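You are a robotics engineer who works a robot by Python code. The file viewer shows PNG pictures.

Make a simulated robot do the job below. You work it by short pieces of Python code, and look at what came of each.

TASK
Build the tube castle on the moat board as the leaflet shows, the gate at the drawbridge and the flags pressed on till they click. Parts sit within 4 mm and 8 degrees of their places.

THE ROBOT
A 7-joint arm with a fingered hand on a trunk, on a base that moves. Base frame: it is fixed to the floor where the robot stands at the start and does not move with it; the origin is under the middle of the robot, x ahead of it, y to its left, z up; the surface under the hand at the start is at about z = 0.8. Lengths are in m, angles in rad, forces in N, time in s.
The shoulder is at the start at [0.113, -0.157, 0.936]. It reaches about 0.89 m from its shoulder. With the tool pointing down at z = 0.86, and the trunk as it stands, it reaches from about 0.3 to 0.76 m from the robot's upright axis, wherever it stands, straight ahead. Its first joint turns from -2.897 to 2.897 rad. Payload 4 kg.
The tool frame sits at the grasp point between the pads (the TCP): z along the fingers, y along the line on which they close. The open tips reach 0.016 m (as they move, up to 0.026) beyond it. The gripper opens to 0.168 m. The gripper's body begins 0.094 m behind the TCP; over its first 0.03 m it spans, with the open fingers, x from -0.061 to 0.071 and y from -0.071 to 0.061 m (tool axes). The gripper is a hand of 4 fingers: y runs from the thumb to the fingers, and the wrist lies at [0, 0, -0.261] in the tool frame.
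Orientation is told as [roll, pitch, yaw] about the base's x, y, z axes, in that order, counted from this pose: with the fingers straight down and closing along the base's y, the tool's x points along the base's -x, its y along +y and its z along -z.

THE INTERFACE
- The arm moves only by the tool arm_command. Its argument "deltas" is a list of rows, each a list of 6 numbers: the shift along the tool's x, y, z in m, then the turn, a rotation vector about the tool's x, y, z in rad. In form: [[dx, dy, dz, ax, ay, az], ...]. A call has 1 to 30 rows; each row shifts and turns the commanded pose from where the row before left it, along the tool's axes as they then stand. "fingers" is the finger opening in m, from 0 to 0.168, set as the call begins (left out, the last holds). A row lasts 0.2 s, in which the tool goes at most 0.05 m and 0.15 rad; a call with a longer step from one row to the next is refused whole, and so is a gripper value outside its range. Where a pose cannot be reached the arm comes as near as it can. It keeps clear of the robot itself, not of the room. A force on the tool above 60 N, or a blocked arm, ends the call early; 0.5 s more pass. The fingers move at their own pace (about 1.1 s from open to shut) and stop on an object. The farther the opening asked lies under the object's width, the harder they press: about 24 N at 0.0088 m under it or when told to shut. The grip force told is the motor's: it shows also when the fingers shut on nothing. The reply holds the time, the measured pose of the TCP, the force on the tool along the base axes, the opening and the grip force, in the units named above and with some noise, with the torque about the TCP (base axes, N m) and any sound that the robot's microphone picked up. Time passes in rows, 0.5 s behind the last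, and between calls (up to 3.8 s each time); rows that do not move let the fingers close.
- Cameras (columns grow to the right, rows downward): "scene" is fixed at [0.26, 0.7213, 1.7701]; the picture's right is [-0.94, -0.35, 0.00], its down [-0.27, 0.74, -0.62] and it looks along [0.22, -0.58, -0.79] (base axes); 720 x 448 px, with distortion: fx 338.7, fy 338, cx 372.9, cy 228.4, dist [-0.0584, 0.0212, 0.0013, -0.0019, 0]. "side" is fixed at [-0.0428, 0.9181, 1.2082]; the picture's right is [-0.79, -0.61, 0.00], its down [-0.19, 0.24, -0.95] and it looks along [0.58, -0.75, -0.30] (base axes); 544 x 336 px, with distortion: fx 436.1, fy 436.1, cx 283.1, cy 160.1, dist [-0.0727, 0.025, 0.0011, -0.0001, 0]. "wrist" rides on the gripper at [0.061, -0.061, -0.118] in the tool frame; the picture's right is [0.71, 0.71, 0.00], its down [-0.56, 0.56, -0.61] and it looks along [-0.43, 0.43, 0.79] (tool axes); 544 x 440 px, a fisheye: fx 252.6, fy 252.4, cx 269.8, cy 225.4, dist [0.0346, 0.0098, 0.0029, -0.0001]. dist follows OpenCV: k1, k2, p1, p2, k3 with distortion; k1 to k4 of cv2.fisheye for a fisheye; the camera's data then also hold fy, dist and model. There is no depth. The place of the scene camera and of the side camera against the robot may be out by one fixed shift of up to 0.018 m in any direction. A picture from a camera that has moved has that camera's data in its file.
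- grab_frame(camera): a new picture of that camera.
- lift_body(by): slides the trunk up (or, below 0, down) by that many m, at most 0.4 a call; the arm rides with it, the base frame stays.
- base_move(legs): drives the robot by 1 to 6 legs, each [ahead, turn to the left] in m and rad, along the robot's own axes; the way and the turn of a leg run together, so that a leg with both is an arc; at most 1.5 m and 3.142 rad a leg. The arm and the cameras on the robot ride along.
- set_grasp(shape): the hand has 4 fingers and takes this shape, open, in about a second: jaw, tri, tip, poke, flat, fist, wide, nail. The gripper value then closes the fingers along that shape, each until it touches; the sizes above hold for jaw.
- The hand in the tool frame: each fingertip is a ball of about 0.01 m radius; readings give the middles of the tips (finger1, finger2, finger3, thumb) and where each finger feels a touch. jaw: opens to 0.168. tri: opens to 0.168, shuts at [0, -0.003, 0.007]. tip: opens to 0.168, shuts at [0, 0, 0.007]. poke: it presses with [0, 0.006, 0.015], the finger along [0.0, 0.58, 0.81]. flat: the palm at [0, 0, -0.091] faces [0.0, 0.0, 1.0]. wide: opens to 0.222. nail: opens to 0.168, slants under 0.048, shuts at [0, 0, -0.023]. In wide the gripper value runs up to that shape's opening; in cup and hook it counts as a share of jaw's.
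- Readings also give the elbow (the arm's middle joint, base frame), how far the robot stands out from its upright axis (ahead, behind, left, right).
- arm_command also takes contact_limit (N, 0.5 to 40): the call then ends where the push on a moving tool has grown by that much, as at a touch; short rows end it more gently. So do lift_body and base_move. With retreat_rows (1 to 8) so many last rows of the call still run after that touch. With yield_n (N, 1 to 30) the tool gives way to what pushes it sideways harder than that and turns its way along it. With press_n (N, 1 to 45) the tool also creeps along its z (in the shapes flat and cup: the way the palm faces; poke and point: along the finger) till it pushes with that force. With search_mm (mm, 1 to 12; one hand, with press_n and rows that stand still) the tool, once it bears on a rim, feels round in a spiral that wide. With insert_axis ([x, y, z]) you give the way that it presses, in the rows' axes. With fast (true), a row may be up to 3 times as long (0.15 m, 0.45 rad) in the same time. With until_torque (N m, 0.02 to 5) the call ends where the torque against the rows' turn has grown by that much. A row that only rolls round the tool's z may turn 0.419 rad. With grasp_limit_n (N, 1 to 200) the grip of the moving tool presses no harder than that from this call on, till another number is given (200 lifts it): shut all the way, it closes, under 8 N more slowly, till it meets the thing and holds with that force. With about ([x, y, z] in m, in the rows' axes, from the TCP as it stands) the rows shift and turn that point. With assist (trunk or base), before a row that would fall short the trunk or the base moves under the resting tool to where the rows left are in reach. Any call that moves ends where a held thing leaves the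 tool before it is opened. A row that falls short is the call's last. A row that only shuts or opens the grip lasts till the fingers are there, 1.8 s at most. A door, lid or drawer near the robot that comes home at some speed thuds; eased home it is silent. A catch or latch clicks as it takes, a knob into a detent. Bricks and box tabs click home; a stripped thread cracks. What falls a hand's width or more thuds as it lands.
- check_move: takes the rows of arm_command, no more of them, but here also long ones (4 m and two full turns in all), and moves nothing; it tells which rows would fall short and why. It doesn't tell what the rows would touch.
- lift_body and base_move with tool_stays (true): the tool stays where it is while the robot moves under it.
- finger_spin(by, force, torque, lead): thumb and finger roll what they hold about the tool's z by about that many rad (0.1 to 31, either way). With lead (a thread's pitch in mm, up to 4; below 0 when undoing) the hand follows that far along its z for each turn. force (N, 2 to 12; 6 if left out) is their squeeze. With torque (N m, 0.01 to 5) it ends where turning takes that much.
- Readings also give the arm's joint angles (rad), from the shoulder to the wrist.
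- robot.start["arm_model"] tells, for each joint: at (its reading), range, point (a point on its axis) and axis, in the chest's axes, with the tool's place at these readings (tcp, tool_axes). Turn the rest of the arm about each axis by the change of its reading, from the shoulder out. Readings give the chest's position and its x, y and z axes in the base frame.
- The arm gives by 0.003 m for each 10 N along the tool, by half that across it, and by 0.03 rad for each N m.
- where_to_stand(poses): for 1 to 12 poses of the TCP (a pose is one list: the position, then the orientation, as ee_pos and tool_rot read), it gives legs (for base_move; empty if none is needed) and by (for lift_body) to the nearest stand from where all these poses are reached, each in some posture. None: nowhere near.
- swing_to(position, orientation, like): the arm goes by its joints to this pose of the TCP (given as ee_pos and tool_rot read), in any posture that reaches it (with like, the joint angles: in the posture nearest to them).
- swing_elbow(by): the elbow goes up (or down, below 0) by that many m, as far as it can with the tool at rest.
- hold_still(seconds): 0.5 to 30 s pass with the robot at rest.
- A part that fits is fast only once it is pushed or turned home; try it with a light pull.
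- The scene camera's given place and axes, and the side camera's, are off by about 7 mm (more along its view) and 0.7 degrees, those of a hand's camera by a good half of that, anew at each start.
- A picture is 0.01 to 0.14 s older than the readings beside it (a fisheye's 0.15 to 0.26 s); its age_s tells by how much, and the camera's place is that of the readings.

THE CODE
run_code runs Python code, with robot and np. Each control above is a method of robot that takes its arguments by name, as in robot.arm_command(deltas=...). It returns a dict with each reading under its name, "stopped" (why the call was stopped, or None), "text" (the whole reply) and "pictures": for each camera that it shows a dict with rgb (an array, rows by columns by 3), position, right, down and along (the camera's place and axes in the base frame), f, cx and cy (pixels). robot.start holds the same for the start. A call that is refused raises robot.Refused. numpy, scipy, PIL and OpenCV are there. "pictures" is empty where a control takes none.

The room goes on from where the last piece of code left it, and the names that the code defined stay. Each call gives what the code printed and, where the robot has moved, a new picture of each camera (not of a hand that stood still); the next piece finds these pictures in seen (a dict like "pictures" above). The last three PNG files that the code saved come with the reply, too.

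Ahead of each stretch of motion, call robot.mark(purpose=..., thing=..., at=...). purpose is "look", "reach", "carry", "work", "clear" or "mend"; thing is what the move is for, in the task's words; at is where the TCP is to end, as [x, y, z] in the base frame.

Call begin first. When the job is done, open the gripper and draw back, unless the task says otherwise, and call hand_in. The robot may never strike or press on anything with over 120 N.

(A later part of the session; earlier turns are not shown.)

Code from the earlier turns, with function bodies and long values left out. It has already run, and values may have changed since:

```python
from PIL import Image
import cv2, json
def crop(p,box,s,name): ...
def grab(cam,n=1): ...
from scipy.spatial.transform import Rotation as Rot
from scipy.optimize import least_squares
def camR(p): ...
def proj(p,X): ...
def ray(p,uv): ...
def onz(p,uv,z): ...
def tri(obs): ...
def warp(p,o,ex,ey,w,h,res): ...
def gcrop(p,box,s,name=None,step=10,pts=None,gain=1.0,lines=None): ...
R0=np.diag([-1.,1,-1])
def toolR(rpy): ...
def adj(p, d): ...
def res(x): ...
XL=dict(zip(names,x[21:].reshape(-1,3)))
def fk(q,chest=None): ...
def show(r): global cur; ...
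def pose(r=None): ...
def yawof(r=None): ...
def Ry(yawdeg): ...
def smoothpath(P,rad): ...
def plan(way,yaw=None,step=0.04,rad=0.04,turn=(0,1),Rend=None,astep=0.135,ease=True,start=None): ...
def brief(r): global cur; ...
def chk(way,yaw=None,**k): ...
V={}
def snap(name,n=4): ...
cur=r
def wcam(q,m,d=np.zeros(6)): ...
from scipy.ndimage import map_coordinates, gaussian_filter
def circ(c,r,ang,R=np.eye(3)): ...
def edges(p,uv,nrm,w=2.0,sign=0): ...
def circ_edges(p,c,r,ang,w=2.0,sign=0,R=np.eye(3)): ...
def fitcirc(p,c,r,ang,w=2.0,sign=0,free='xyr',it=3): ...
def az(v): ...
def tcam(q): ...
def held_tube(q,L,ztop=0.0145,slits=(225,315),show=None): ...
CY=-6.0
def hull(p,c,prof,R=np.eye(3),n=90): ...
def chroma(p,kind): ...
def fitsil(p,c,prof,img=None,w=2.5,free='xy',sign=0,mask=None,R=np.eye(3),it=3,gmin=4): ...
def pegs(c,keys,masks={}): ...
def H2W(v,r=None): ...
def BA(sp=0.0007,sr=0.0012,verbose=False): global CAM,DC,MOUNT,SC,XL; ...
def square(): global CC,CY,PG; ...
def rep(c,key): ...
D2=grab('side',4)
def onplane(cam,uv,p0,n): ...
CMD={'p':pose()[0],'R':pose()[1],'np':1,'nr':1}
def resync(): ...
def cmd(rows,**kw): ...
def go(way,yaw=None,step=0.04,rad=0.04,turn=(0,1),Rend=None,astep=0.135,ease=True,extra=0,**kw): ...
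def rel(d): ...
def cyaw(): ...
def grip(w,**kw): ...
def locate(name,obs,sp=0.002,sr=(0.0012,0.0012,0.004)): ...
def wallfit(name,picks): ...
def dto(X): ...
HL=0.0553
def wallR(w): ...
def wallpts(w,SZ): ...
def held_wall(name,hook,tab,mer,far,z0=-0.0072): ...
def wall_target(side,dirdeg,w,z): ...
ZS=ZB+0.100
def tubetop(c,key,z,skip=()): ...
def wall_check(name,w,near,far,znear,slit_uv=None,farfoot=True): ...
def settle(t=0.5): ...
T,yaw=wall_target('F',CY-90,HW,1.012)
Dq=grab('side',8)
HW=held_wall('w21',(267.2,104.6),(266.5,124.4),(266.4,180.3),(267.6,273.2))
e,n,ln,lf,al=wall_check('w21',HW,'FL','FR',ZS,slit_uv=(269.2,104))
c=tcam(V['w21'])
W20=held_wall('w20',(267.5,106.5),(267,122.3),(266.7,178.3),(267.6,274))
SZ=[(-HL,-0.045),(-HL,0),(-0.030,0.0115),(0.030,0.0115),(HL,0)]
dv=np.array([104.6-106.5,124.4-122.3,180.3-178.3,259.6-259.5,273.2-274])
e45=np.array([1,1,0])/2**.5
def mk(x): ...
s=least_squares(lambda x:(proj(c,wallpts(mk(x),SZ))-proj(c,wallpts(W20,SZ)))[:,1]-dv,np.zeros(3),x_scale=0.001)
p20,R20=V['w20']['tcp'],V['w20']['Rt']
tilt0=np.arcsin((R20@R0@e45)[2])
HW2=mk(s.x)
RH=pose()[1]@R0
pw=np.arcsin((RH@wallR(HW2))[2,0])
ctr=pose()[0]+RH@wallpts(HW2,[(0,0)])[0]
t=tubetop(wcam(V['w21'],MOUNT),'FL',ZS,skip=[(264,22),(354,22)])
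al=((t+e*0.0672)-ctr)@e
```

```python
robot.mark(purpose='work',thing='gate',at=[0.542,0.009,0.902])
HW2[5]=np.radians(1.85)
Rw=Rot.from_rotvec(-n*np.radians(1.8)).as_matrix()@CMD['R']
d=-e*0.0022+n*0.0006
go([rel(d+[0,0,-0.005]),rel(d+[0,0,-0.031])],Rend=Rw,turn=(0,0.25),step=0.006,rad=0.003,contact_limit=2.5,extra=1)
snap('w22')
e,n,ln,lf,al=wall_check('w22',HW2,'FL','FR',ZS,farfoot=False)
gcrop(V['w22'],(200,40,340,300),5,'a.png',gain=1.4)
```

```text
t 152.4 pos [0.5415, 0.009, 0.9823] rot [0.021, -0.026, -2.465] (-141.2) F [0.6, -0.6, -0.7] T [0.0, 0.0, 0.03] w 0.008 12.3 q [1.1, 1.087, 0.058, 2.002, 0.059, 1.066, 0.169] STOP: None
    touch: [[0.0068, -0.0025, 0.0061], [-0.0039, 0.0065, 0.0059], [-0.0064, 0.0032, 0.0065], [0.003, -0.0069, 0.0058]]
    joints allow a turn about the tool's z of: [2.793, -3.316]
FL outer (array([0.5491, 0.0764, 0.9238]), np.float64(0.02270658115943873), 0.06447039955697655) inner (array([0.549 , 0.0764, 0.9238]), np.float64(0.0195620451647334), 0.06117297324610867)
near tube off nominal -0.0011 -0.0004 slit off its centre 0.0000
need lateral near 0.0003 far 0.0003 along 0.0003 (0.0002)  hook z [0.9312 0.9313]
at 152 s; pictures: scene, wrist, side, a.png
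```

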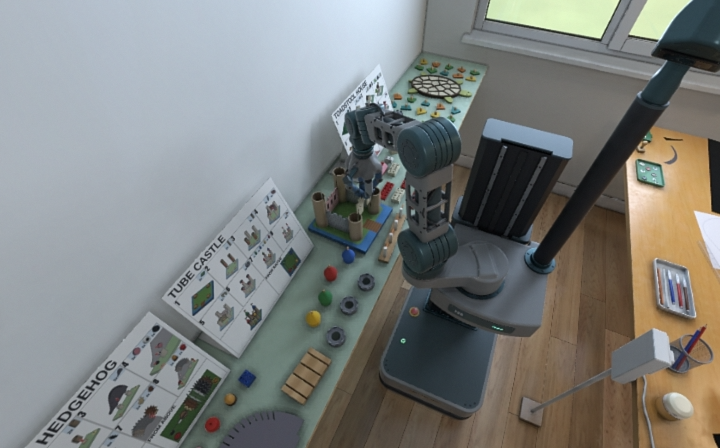

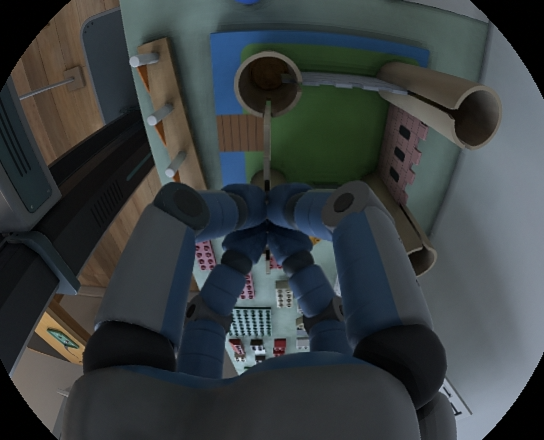

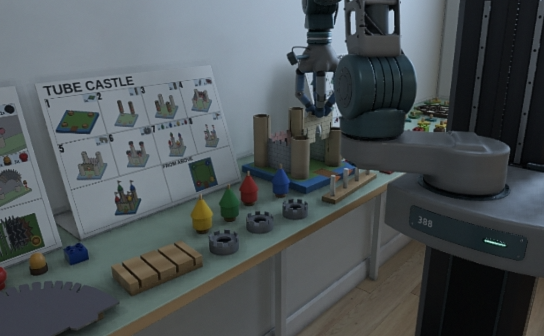

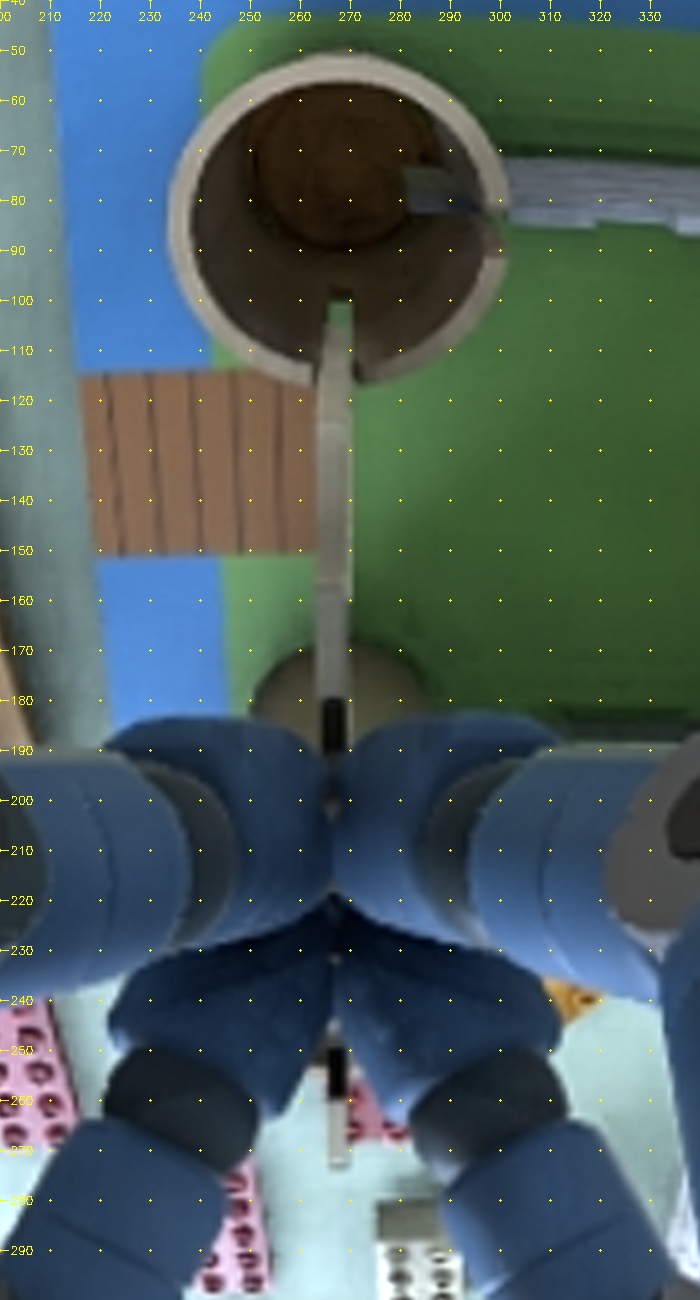

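```python
d=e*0.0002
go([rel(d+[0,0,-0.004]),rel(d+[0,0,-0.086])],Rend=CMD['R'],step=0.006,rad=0.002,contact_limit=2.5)
snap('w23')
gcrop(V['w23'],(160,20,380,340),4,'a.png',gain=1.5)
gcrop(grab('side',4),(240,90,360,190),9,'b.png',gain=1.6)
```

```text
t 156.6 pos [0.542, 0.0105, 0.9014] rot [0.021, -0.026, -2.465] (-141.2) F [-0.8, 0.5, 2.2] T [0.04, -0.01, 0.02] w 0.0085 12.3 q [1.086, 1.11, 0.215, 2.119, 0.04, 0.792, 0.185] STOP: stopped in row 16: the force on the tool changed by as much as was asked; the commanded pose now lies on the row's line, as far along as the tool got
    touch: [[0.0072, -0.0029, 0.0051], [-0.0034, 0.0072, 0.0062], [-0.0056, 0.0037, 0.0059], [0.0021, -0.0072, 0.0052]]
    joints allow a turn about the tool's z of: [2.793, -3.316]
    stopped in row 16: the force on the tool changed by as much as was asked; the commanded pose now lies on the row's line, as far along as the tool got
at 157 s; pictures: scene, wrist, side, a.png, b.png
```

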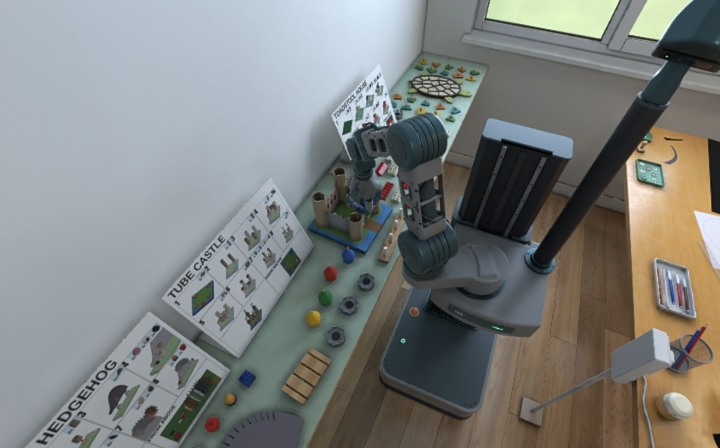

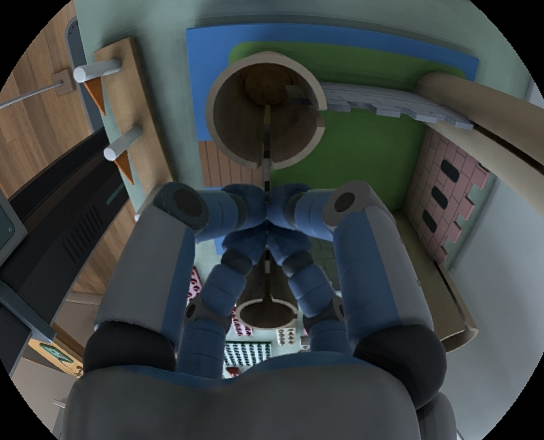

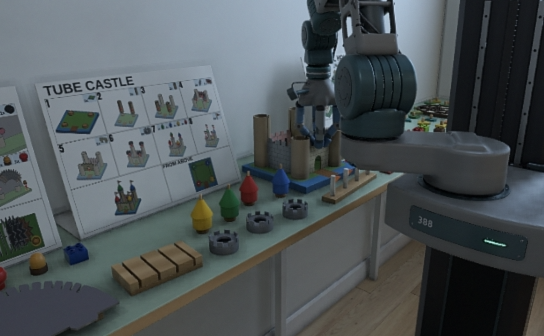

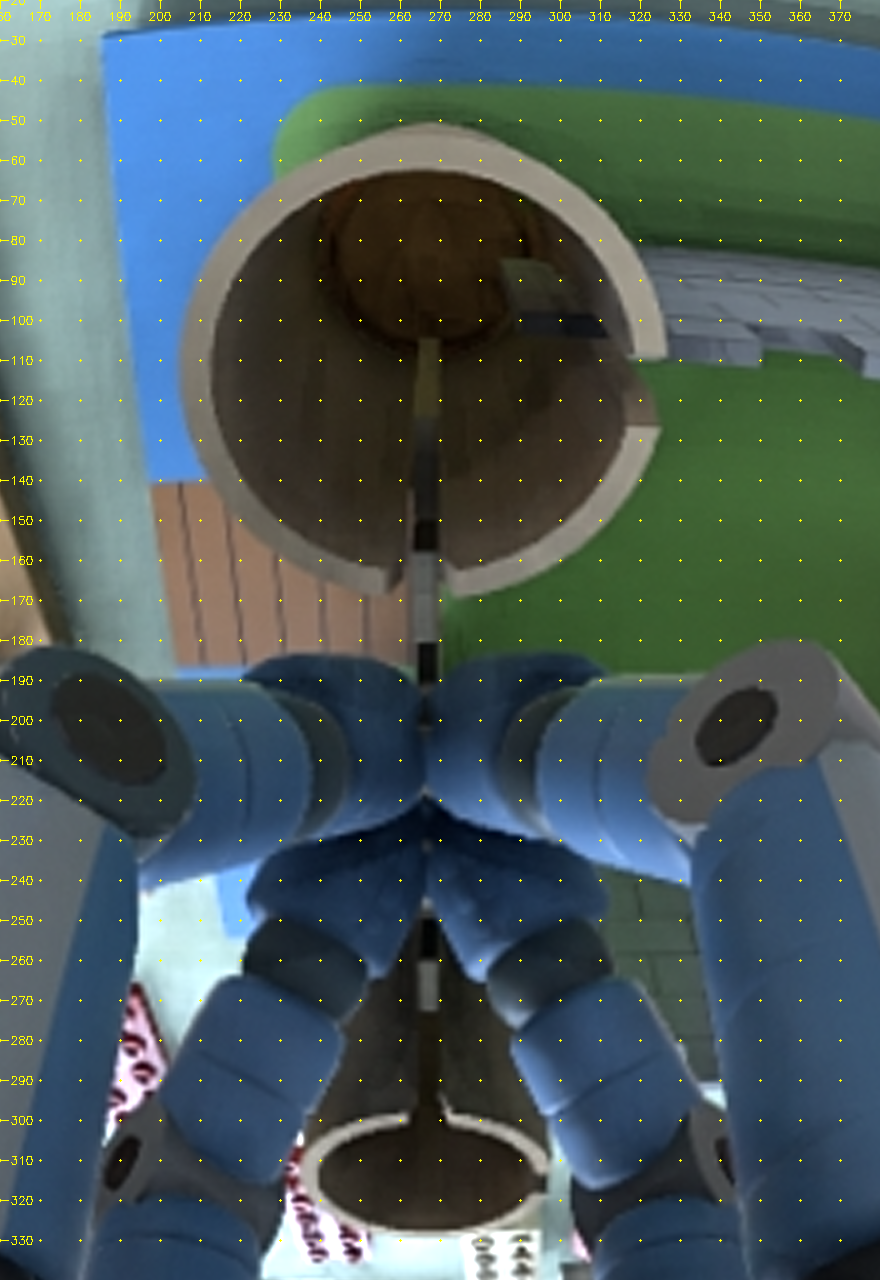

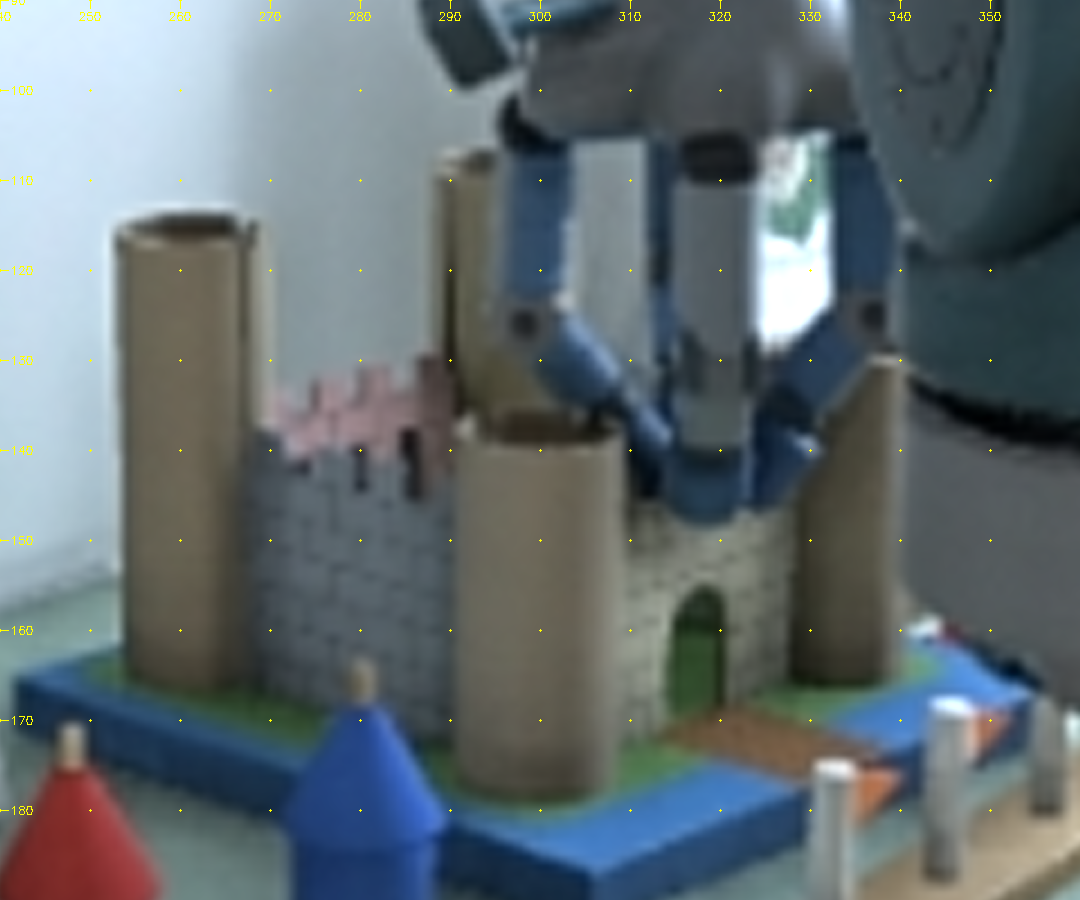

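```python
A=XL['aBL'];B=XL['aBR'];C=XL['aFR']; ex=(B-A)/np.linalg.norm(B-A); ey=C-B; ey-=ex*(ey@ex); ey/=np.linalg.norm(ey)
ims=[]
for v in('v13','v2','v4','w17'):
    c=CAM.get(v) or wcam(V[v],MOUNT); ims.append(np.clip(warp(c,A-ex*0.006-ey*0.006,ex,ey,0.078,0.08,0.00012)*1.8,0,255).astype(np.uint8))
Image.fromarray(np.vstack([np.hstack(ims[:2]),np.hstack(ims[2:])])).save('a.png')
a=gcrop(V['v2'],(455,215,544,310),7,gain=1.6,step=0); b=gcrop(V['v12'],(355,0,444,95),7,gain=1.6,step=5)
Image.fromarray(np.hstack([a,b])).save('b.png')
gcrop(D2,(185,165,315,260),10,'c.png',gain=1.9,step=5)
```

```text
at 157 s; pictures: a.png, b.png, c.png
```

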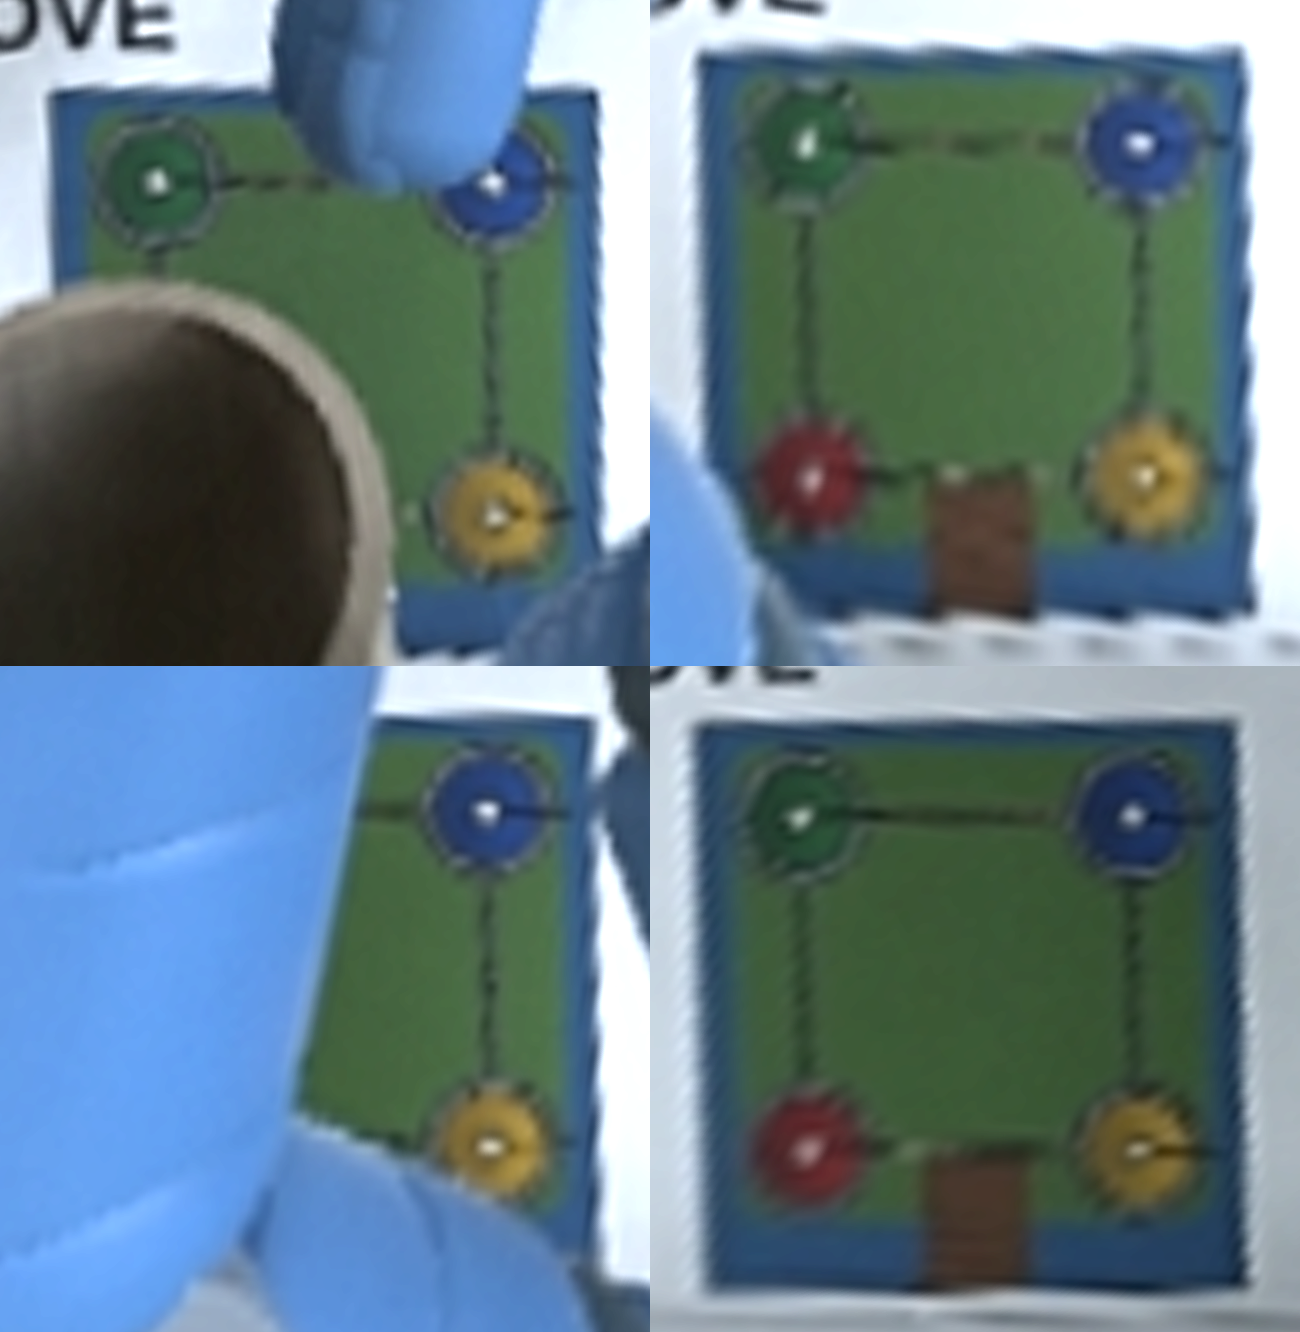

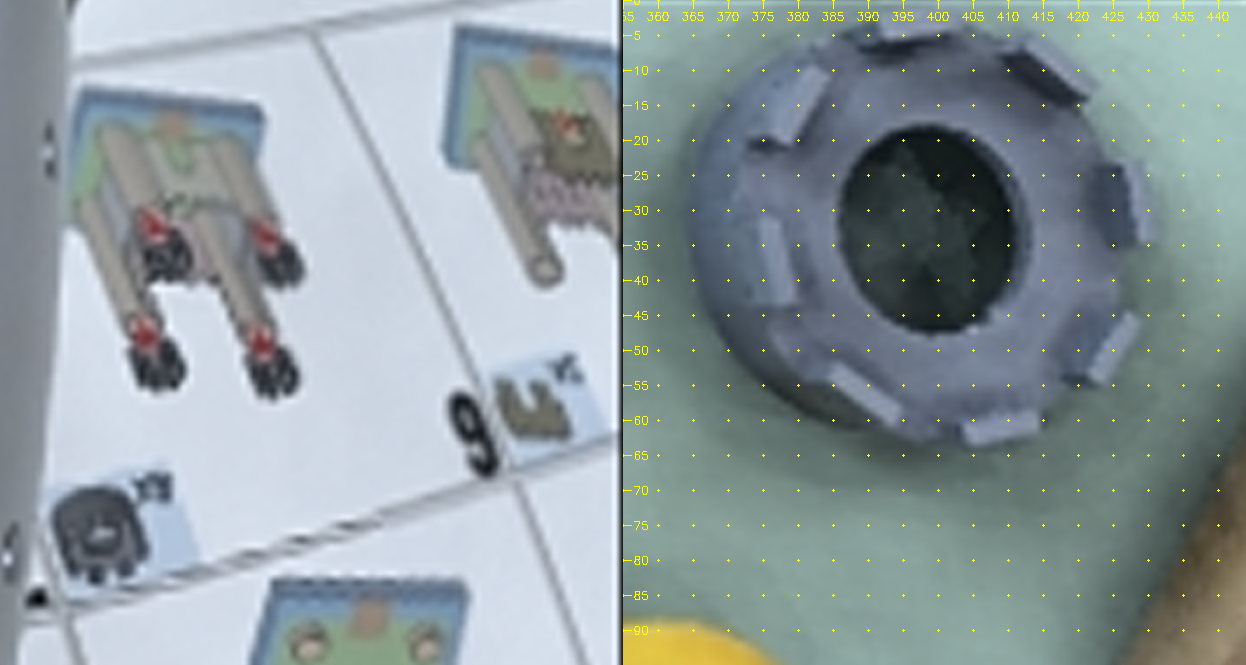

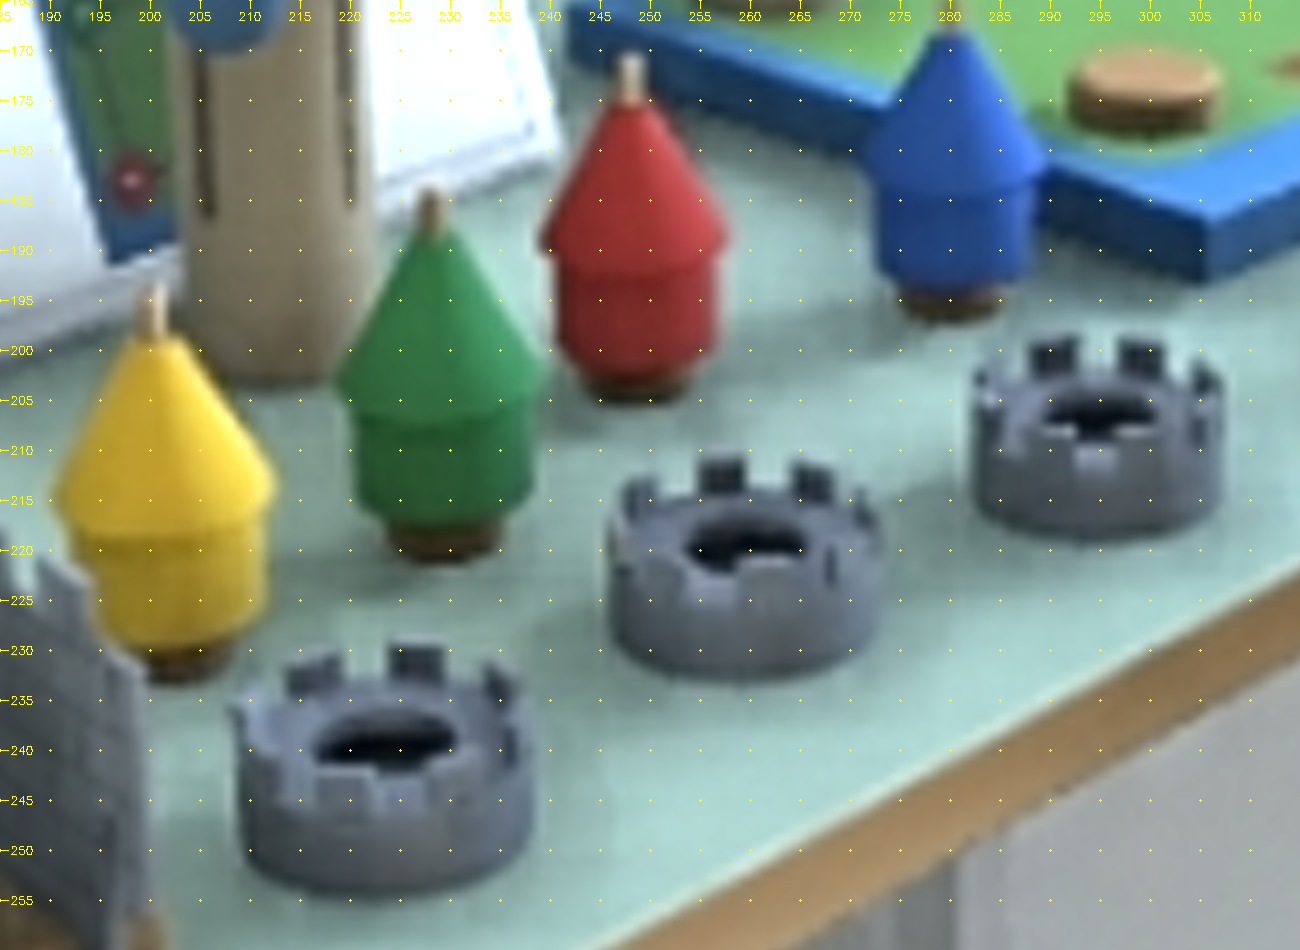

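```python
c=CAM['v12']; ZT=0.8045
print('hole',fitcirc(c,XL['r3'],0.0125,np.r_[0:360:6],w=2,free='xyr')[:3])
print('foot',fitcirc(c,np.r_[XL['r3'][:2],ZT],0.027,np.r_[215:320:5],w=2,free='r')[:3])
print('merlon top',tri([(c,(377,37.3)),(DC,(226.5,230))]),tri([(c,(409,61)),(DC,(209.3,235))]))
for nm,u in dict(ringL=(208.4,243),ringR=(238.5,246),ringfoot=(223.3,254.6)).items(): print(nm,onplane(DC,u,XL['r3'],(XL['r3']-DC['position'])*[1,1,0])-XL['r3'])
Y=XL['yellow']; nn=(Y-DC['position'])*[1,1,0]; nn/=np.linalg.norm(nn); rt=np.array([nn[1],-nn[0],0])
for nm,u in dict(pintop=(200.6,193.3),pinL=(199.3,196),pinR=(201.9,196),coneL=(197.7,199.2),coneR=(203.3,199.2),eaveL=(190.2,215),eaveR=(212.7,213.5),cylR=(211.8,222),cylbotR=(211.8,225.8),plugR=(208.3,230.5)).items():
    X=onplane(DC,u,Y,nn)-Y; print(nm,round(X@rt,4),round(X[2]+Y[2]-ZT,4))
print('eave',fitcirc(c,np.r_[XL['green'][:2],0.838],0.0205,np.r_[0:360:6],w=2,free='xyr')[:3])
# battlement phase in the leaflet
acc=[]
for v in('v13','v14','v2','v4','w17','v11','v12','w15','w16','v5'):
    c=CAM.get(v) or wcam(V[v],MOUNT); res=0.00012
    im=warp(c,A-ex*0.008-ey*0.008,ex,ey,0.084,0.086,res).astype(float)
    for nm,m in(('y',(im[...,0]>1.6*im[...,2])&(im[...,1]>1.3*im[...,2])&(im[...,0]>1.15*im[...,1])&(im[...,0]>70)&(im[...,1]>0.65*im[...,0])),):
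        nl,lab,stt,cen=cv2.connectedComponentsWithStats(m.astype(np.uint8))
        for i in range(1,nl):
            if 4000<stt[i,4]<11000 and abs(stt[i,2]-stt[i,3])<12:
                cx,cy=stt[i,0]+stt[i,2]/2,stt[i,1]+stt[i,3]/2; th=np.radians(np.arange(0,360,3))
                g=np.mean([map_coordinates(im.mean(2),[cy-r*np.sin(th),cx+r*np.cos(th)],order=1) for r in(57,61,65)],0)
                h=(g*np.exp(-8j*th)).mean(); acc.append(h); print(v,stt[i,2:],round(abs(h),2),'bright at',round(-np.degrees(np.angle(h))/8%45,1))
```

```text
hole (array([0.47  , 0.422 , 0.8215]), np.float64(0.013304770620457084), 0.12736170066621028)
foot (array([0.4704, 0.4211, 0.8045]), np.float64(0.02592849987686257), 0.10869969273832013)
merlon top (array([0.4826, 0.4008, 0.8281]), [0.1, 0.1]) (array([0.4918, 0.4351, 0.8289]), [0.4, 0.4])
ringL [ 0.019   0.02   -0.0054]
ringR [-0.0181 -0.019  -0.0158]
ringfoot [ 0.0014  0.0015 -0.0313]
pintop 0.0006 0.0803
pinL -0.0022 0.075
pinR 0.0027 0.0746
coneL -0.0056 0.0687
coneR 0.0049 0.0678
eaveL -0.0218 0.0371
eaveR 0.0212 0.0364
cylR 0.0185 0.0184
cylbotR 0.0181 0.0102
plugR 0.0107 0.0007
eave (array([0.5455, 0.3301, 0.838 ]), np.float64(0.021766312014524062), 0.08336287158714796)
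at 157 s; pictures: none, as the robot has not moved
```

```python
tiles=[];acc=[]
for v in('v13','v14','v2','v4','w17','v11','v12','w15','w16','v5'):
    c=CAM.get(v) or wcam(V[v],MOUNT); res=0.00012
    im=warp(c,A-ex*0.008-ey*0.008,ex,ey,0.084,0.086,res).astype(np.float32)
    g=gaussian_filter(im.min(2),5)-gaussian_filter(im.min(2),16)
    for (px,py) in((175,165),(510,165),(175,495),(510,495)):
        sub=g[py-45:py+45,px-45:px+45]; j,i=np.unravel_index(sub.argmax(),sub.shape); cx,cy=px-45+i,py-45+j
        t=im[cy-90:cy+90,cx-90:cx+90]
        if sub.max()>15 and t.shape[:2]==(180,180) and t.mean()<95 and t.min(2).max()<200:
            th=np.radians(np.arange(0,360,3)); gg=np.mean([map_coordinates(im.mean(2),[cy-r*np.sin(th),cx+r*np.cos(th)],order=1) for r in(55,59,63)],0)
            h=(gg*np.exp(-8j*th)).mean(); acc.append(h); tiles.append(t.mean(2)/t.mean()); print(v,(px,py),round(abs(h),2),round(-np.degrees(np.angle(h))/8%45,1),end=' | ')
h=np.mean(acc); print('\nmean',abs(h),-np.degrees(np.angle(h))/8%45)
m=np.mean([np.rot90(t,k) for t in tiles for k in range(4)],0)
Image.fromarray(np.clip((m-0.6)*300,0,255).astype(np.uint8)).resize((720,720),Image.BICUBIC).save('a.png')
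```

```text
v13 (175, 165) 0.76 34.4 | v13 (510, 165) 0.36 32.6 | v13 (510, 495) 1.02 22.9 | v14 (175, 165) 0.19 40.2 | v14 (510, 165) 1.75 26.4 | v14 (510, 495) 0.68 25.0 | v2 (175, 165) 1.15 36.6 | v2 (510, 165) 1.49 13.8 | v2 (175, 495) 1.68 17.8 | v2 (510, 495) 1.14 35.3 | v4 (510, 165) 1.52 18.4 | v4 (510, 495) 1.35 39.3 | w17 (175, 165) 0.5 31.2 | w17 (510, 165) 0.44 16.3 | w17 (175, 495) 0.37 30.0 | w17 (510, 495) 0.99 17.2 | v11 (510, 165) 0.74 31.9 | v11 (175, 495) 0.47 16.3 | v11 (510, 495) 1.06 18.6 | v12 (175, 165) 0.9 16.3 | v12 (510, 165) 1.08 35.4 | v12 (175, 495) 1.58 42.3 | v12 (510, 495) 1.17 37.8 | w15 (175, 165) 0.01 22.9 | w15 (510, 165) 1.5 21.4 | w15 (175, 495) 0.21 11.1 | w16 (175, 165) 0.58 25.6 | w16 (510, 165) 0.73 16.8 | w16 (175, 495) 0.13 11.9 | w16 (510, 495) 0.64 20.2 | v5 (175, 165) 0.4 25.4 | v5 (510, 165) 1.26 23.6 | v5 (175, 495) 0.1 44.5 | 
mean 0.32220730460250685 24.661750709570697
at 157 s; pictures: a.png
```

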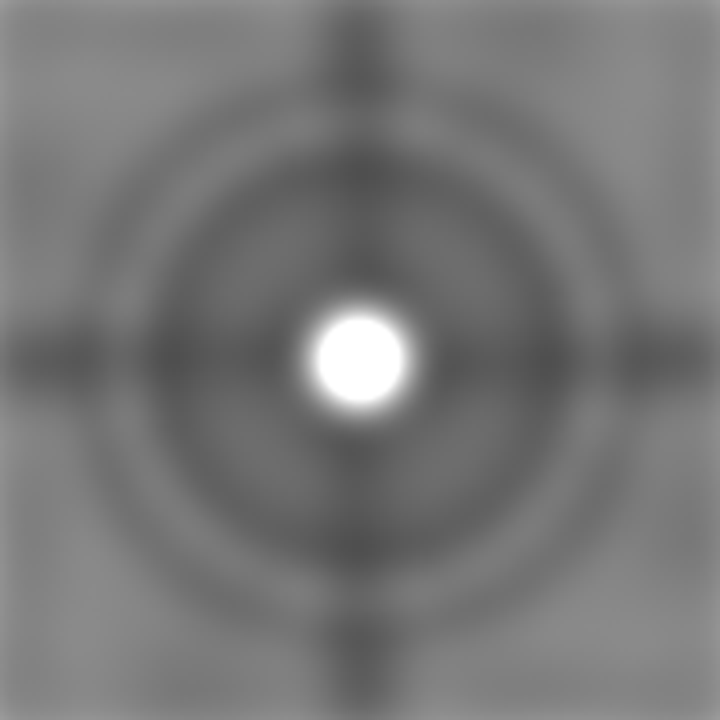

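```python
robot.mark(purpose='clear',thing='gate',at=[0.542,0.01,0.955])
grip(0.02)
go([rel([0,0,0.055])],Rend=CMD['R'],step=0.025)
P=XL['r1']
robot.mark(purpose='reach',thing='battlement ring',at=[float(P[0]),float(P[1]),0.824])
go([[0.50,0.11,0.965],[P[0],P[1]-0.01,0.93],[P[0],P[1],0.86]],-51,turn=(0,0.85),rad=0.04,fingers=0.07,extra=2)
snap('r0')
gcrop(V['r0'],(190,100,350,260),6,'a.png',gain=1.4)
gcrop(grab('side',4),(240,90,360,190),9,'b.png',gain=1.6)
```

```text
t 158.0 pos [0.5421, 0.0103, 0.9011] rot [0.021, -0.026, -2.465] (-141.2) F [-0.4, 0.8, -0.2] T [0.02, 0.0, 0.02] w 0.0199 0.0 q [1.086, 1.11, 0.216, 2.121, 0.04, 0.791, 0.185] STOP: None
    mean force: [-0.02, 0.11, 0.69]
    joints allow a turn about the tool's z of: [2.793, -3.316]
t 159.3 pos [0.5427, 0.0079, 0.9559] rot [0.021, -0.026, -2.465] (-141.2) F [-0.1, 0.1, -1.0] T [-0.02, -0.02, 0.03] w 0.0208 0.1 q [1.093, 1.098, 0.103, 2.042, 0.051, 0.981, 0.176] STOP: None
    joints allow a turn about the tool's z of: [2.793, -3.316]
t 162.7 pos [0.4518, 0.2259, 0.86] rot [0.0, -0.001, -0.893] (-51.2) F [0.3, 0.6, 0.4] T [0.0, -0.01, 0.0] w 0.0702 0.1 q [0.356, 1.47, 0.124, 2.44, 0.0, 0.578, -0.99] STOP: None
    mean force: [0.34, 0.11, -0.51]
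    joints allow a turn about the tool's z of: [3.84, -1.92]
at 163 s; pictures: scene, wrist, side, a.png, b.png
```

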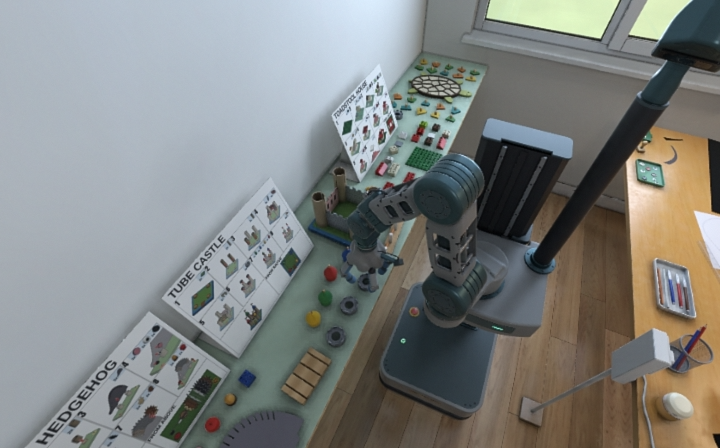

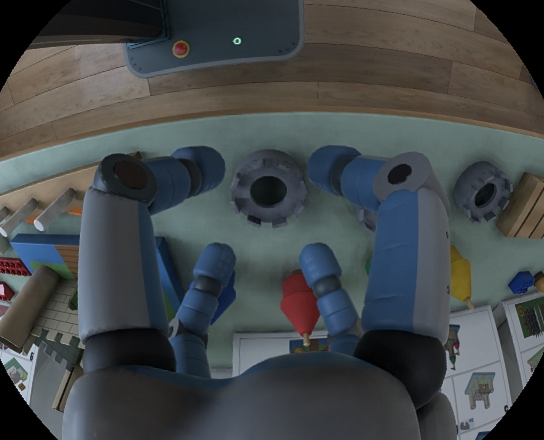

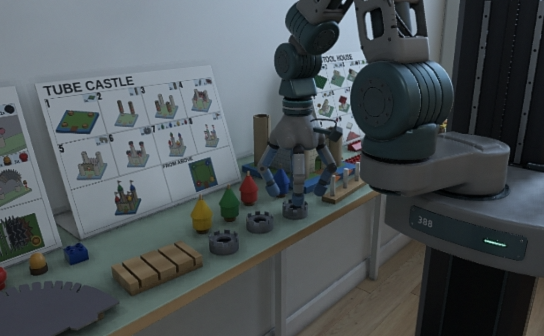

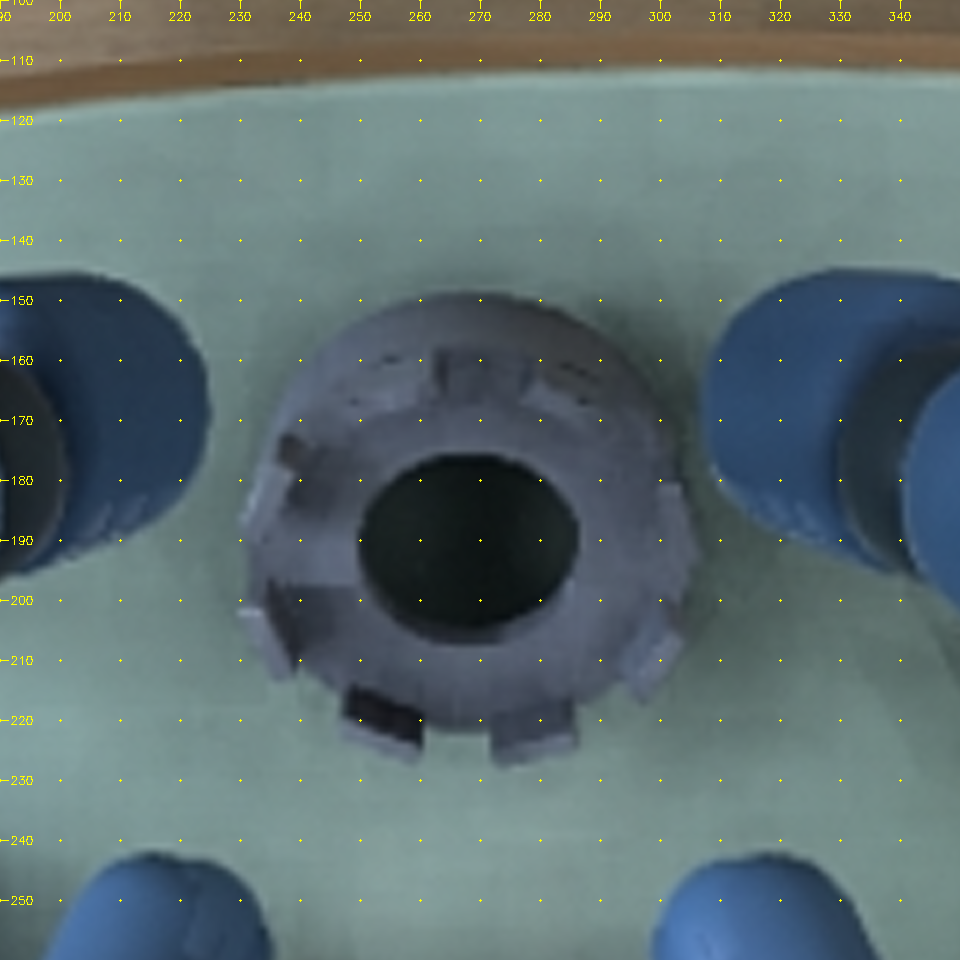

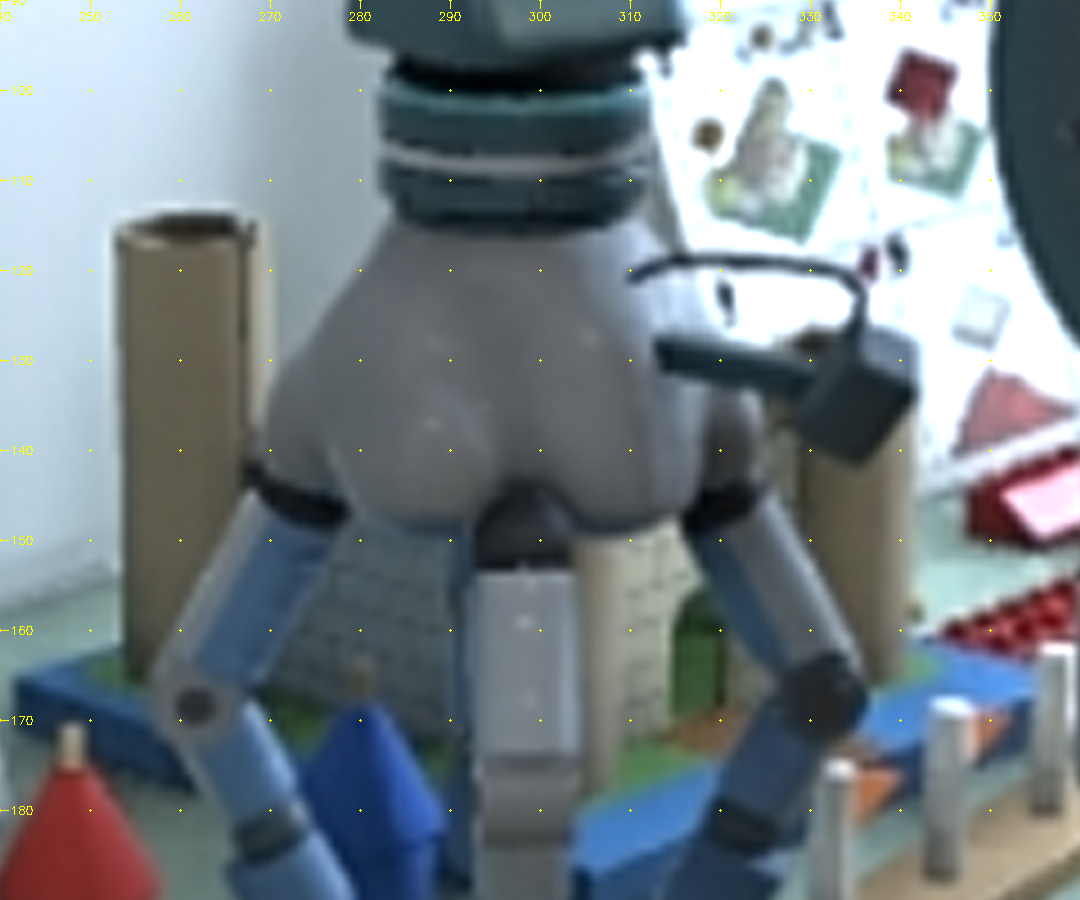

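```python
import inspect
p=grab('wrist',2)
gcrop(p,(0,0,544,440),2,'a.png',gain=1.2)
p=grab('scene',2)
gcrop(p,(200,60,560,340),3,'b.png',gain=1.2)
```

```text
at 163 s; pictures: a.png, b.png
```

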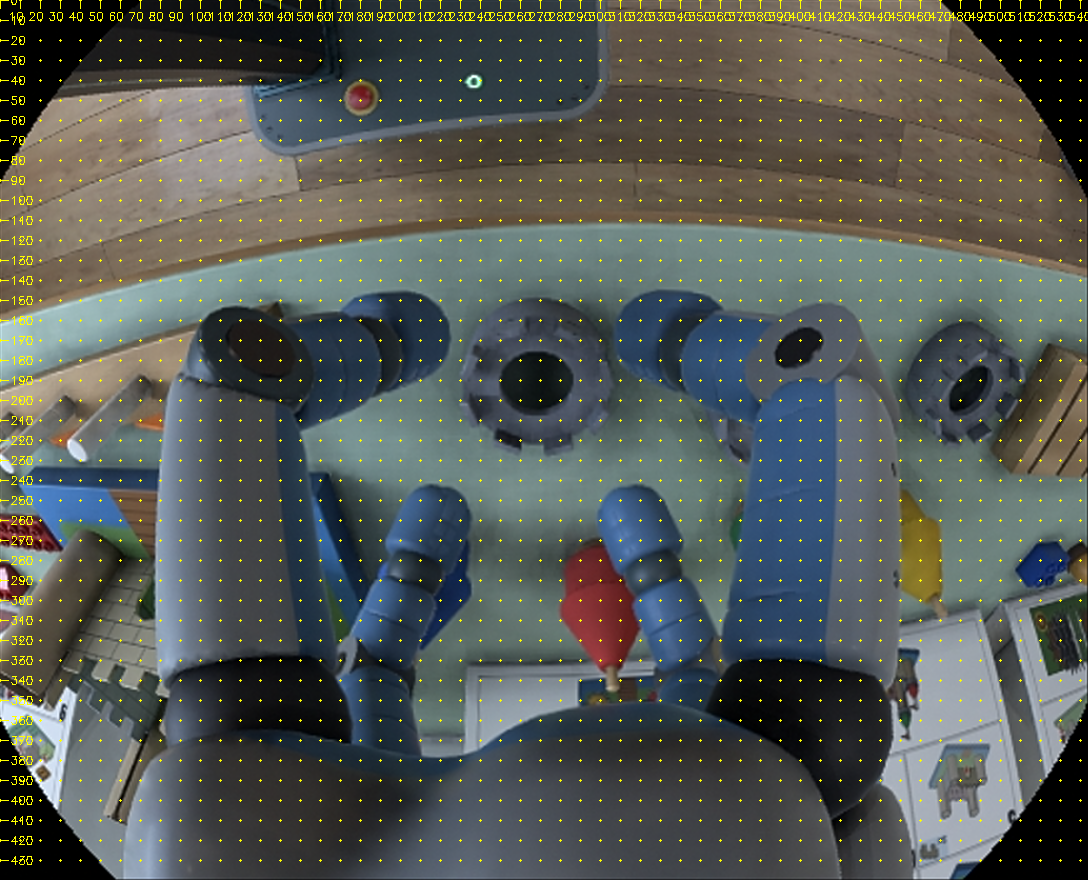

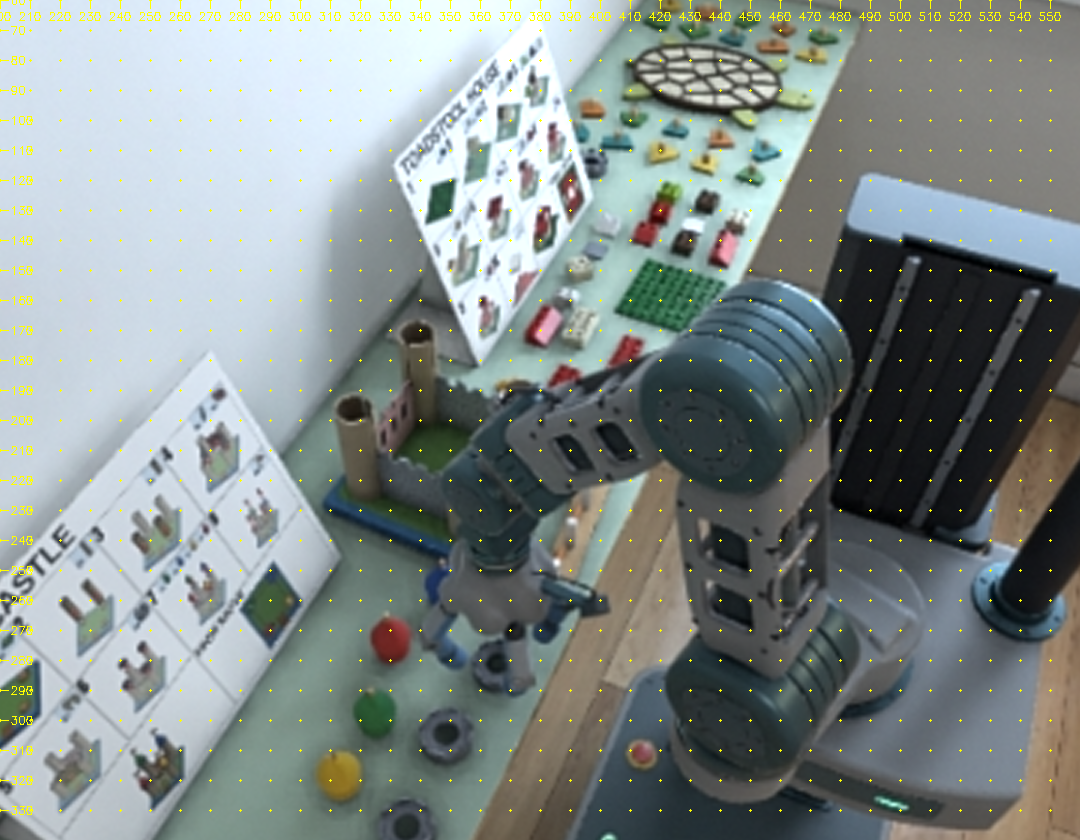

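```python
q=snap('r0b',6); c=wcam(q,MOUNT)
print(pose()[0],CMD['p'],cur['fingertips'],cur['gripper_width'])
h=fitcirc(c,[0.4543,0.2262,0.8215],0.0133,range(0,360,6),w=2.5,sign=1,free='xyr'); print(h[:3])
def circ(cn,r,n=60): a=np.linspace(0,2*np.pi,n); return np.array(cn)+r*np.c_[np.cos(a),np.sin(a),0*a]
C=h[0]
gcrop(q,(220,135,320,240),9,'a.png',gain=2.0,lines=[proj(c,circ(C,h[1])),proj(c,circ([C[0],C[1],ZT],0.0262)),proj(c,circ([C[0],C[1],ZT+0.024],0.0262))])
gcrop(q,(220,135,320,240),9,'b.png',gain=2.0,step=0)
gcrop(q,(440,150,530,235),9,'c.png',gain=2.0,step=0)
```

```text
[0.4518 0.2259 0.86  ] [0.4535 0.2261 0.86  ] [[0.0444, -0.0007, 0.0073], [-0.0002, 0.0444, 0.0059], [-0.0439, -0.0001, 0.0065], [0.0007, -0.0446, 0.0073]] 0.0702
(array([0.4543, 0.2261, 0.8215]), np.float64(0.013376801270899059), 0.07877016498580511)
at 163 s; pictures: a.png, b.png, c.png
```

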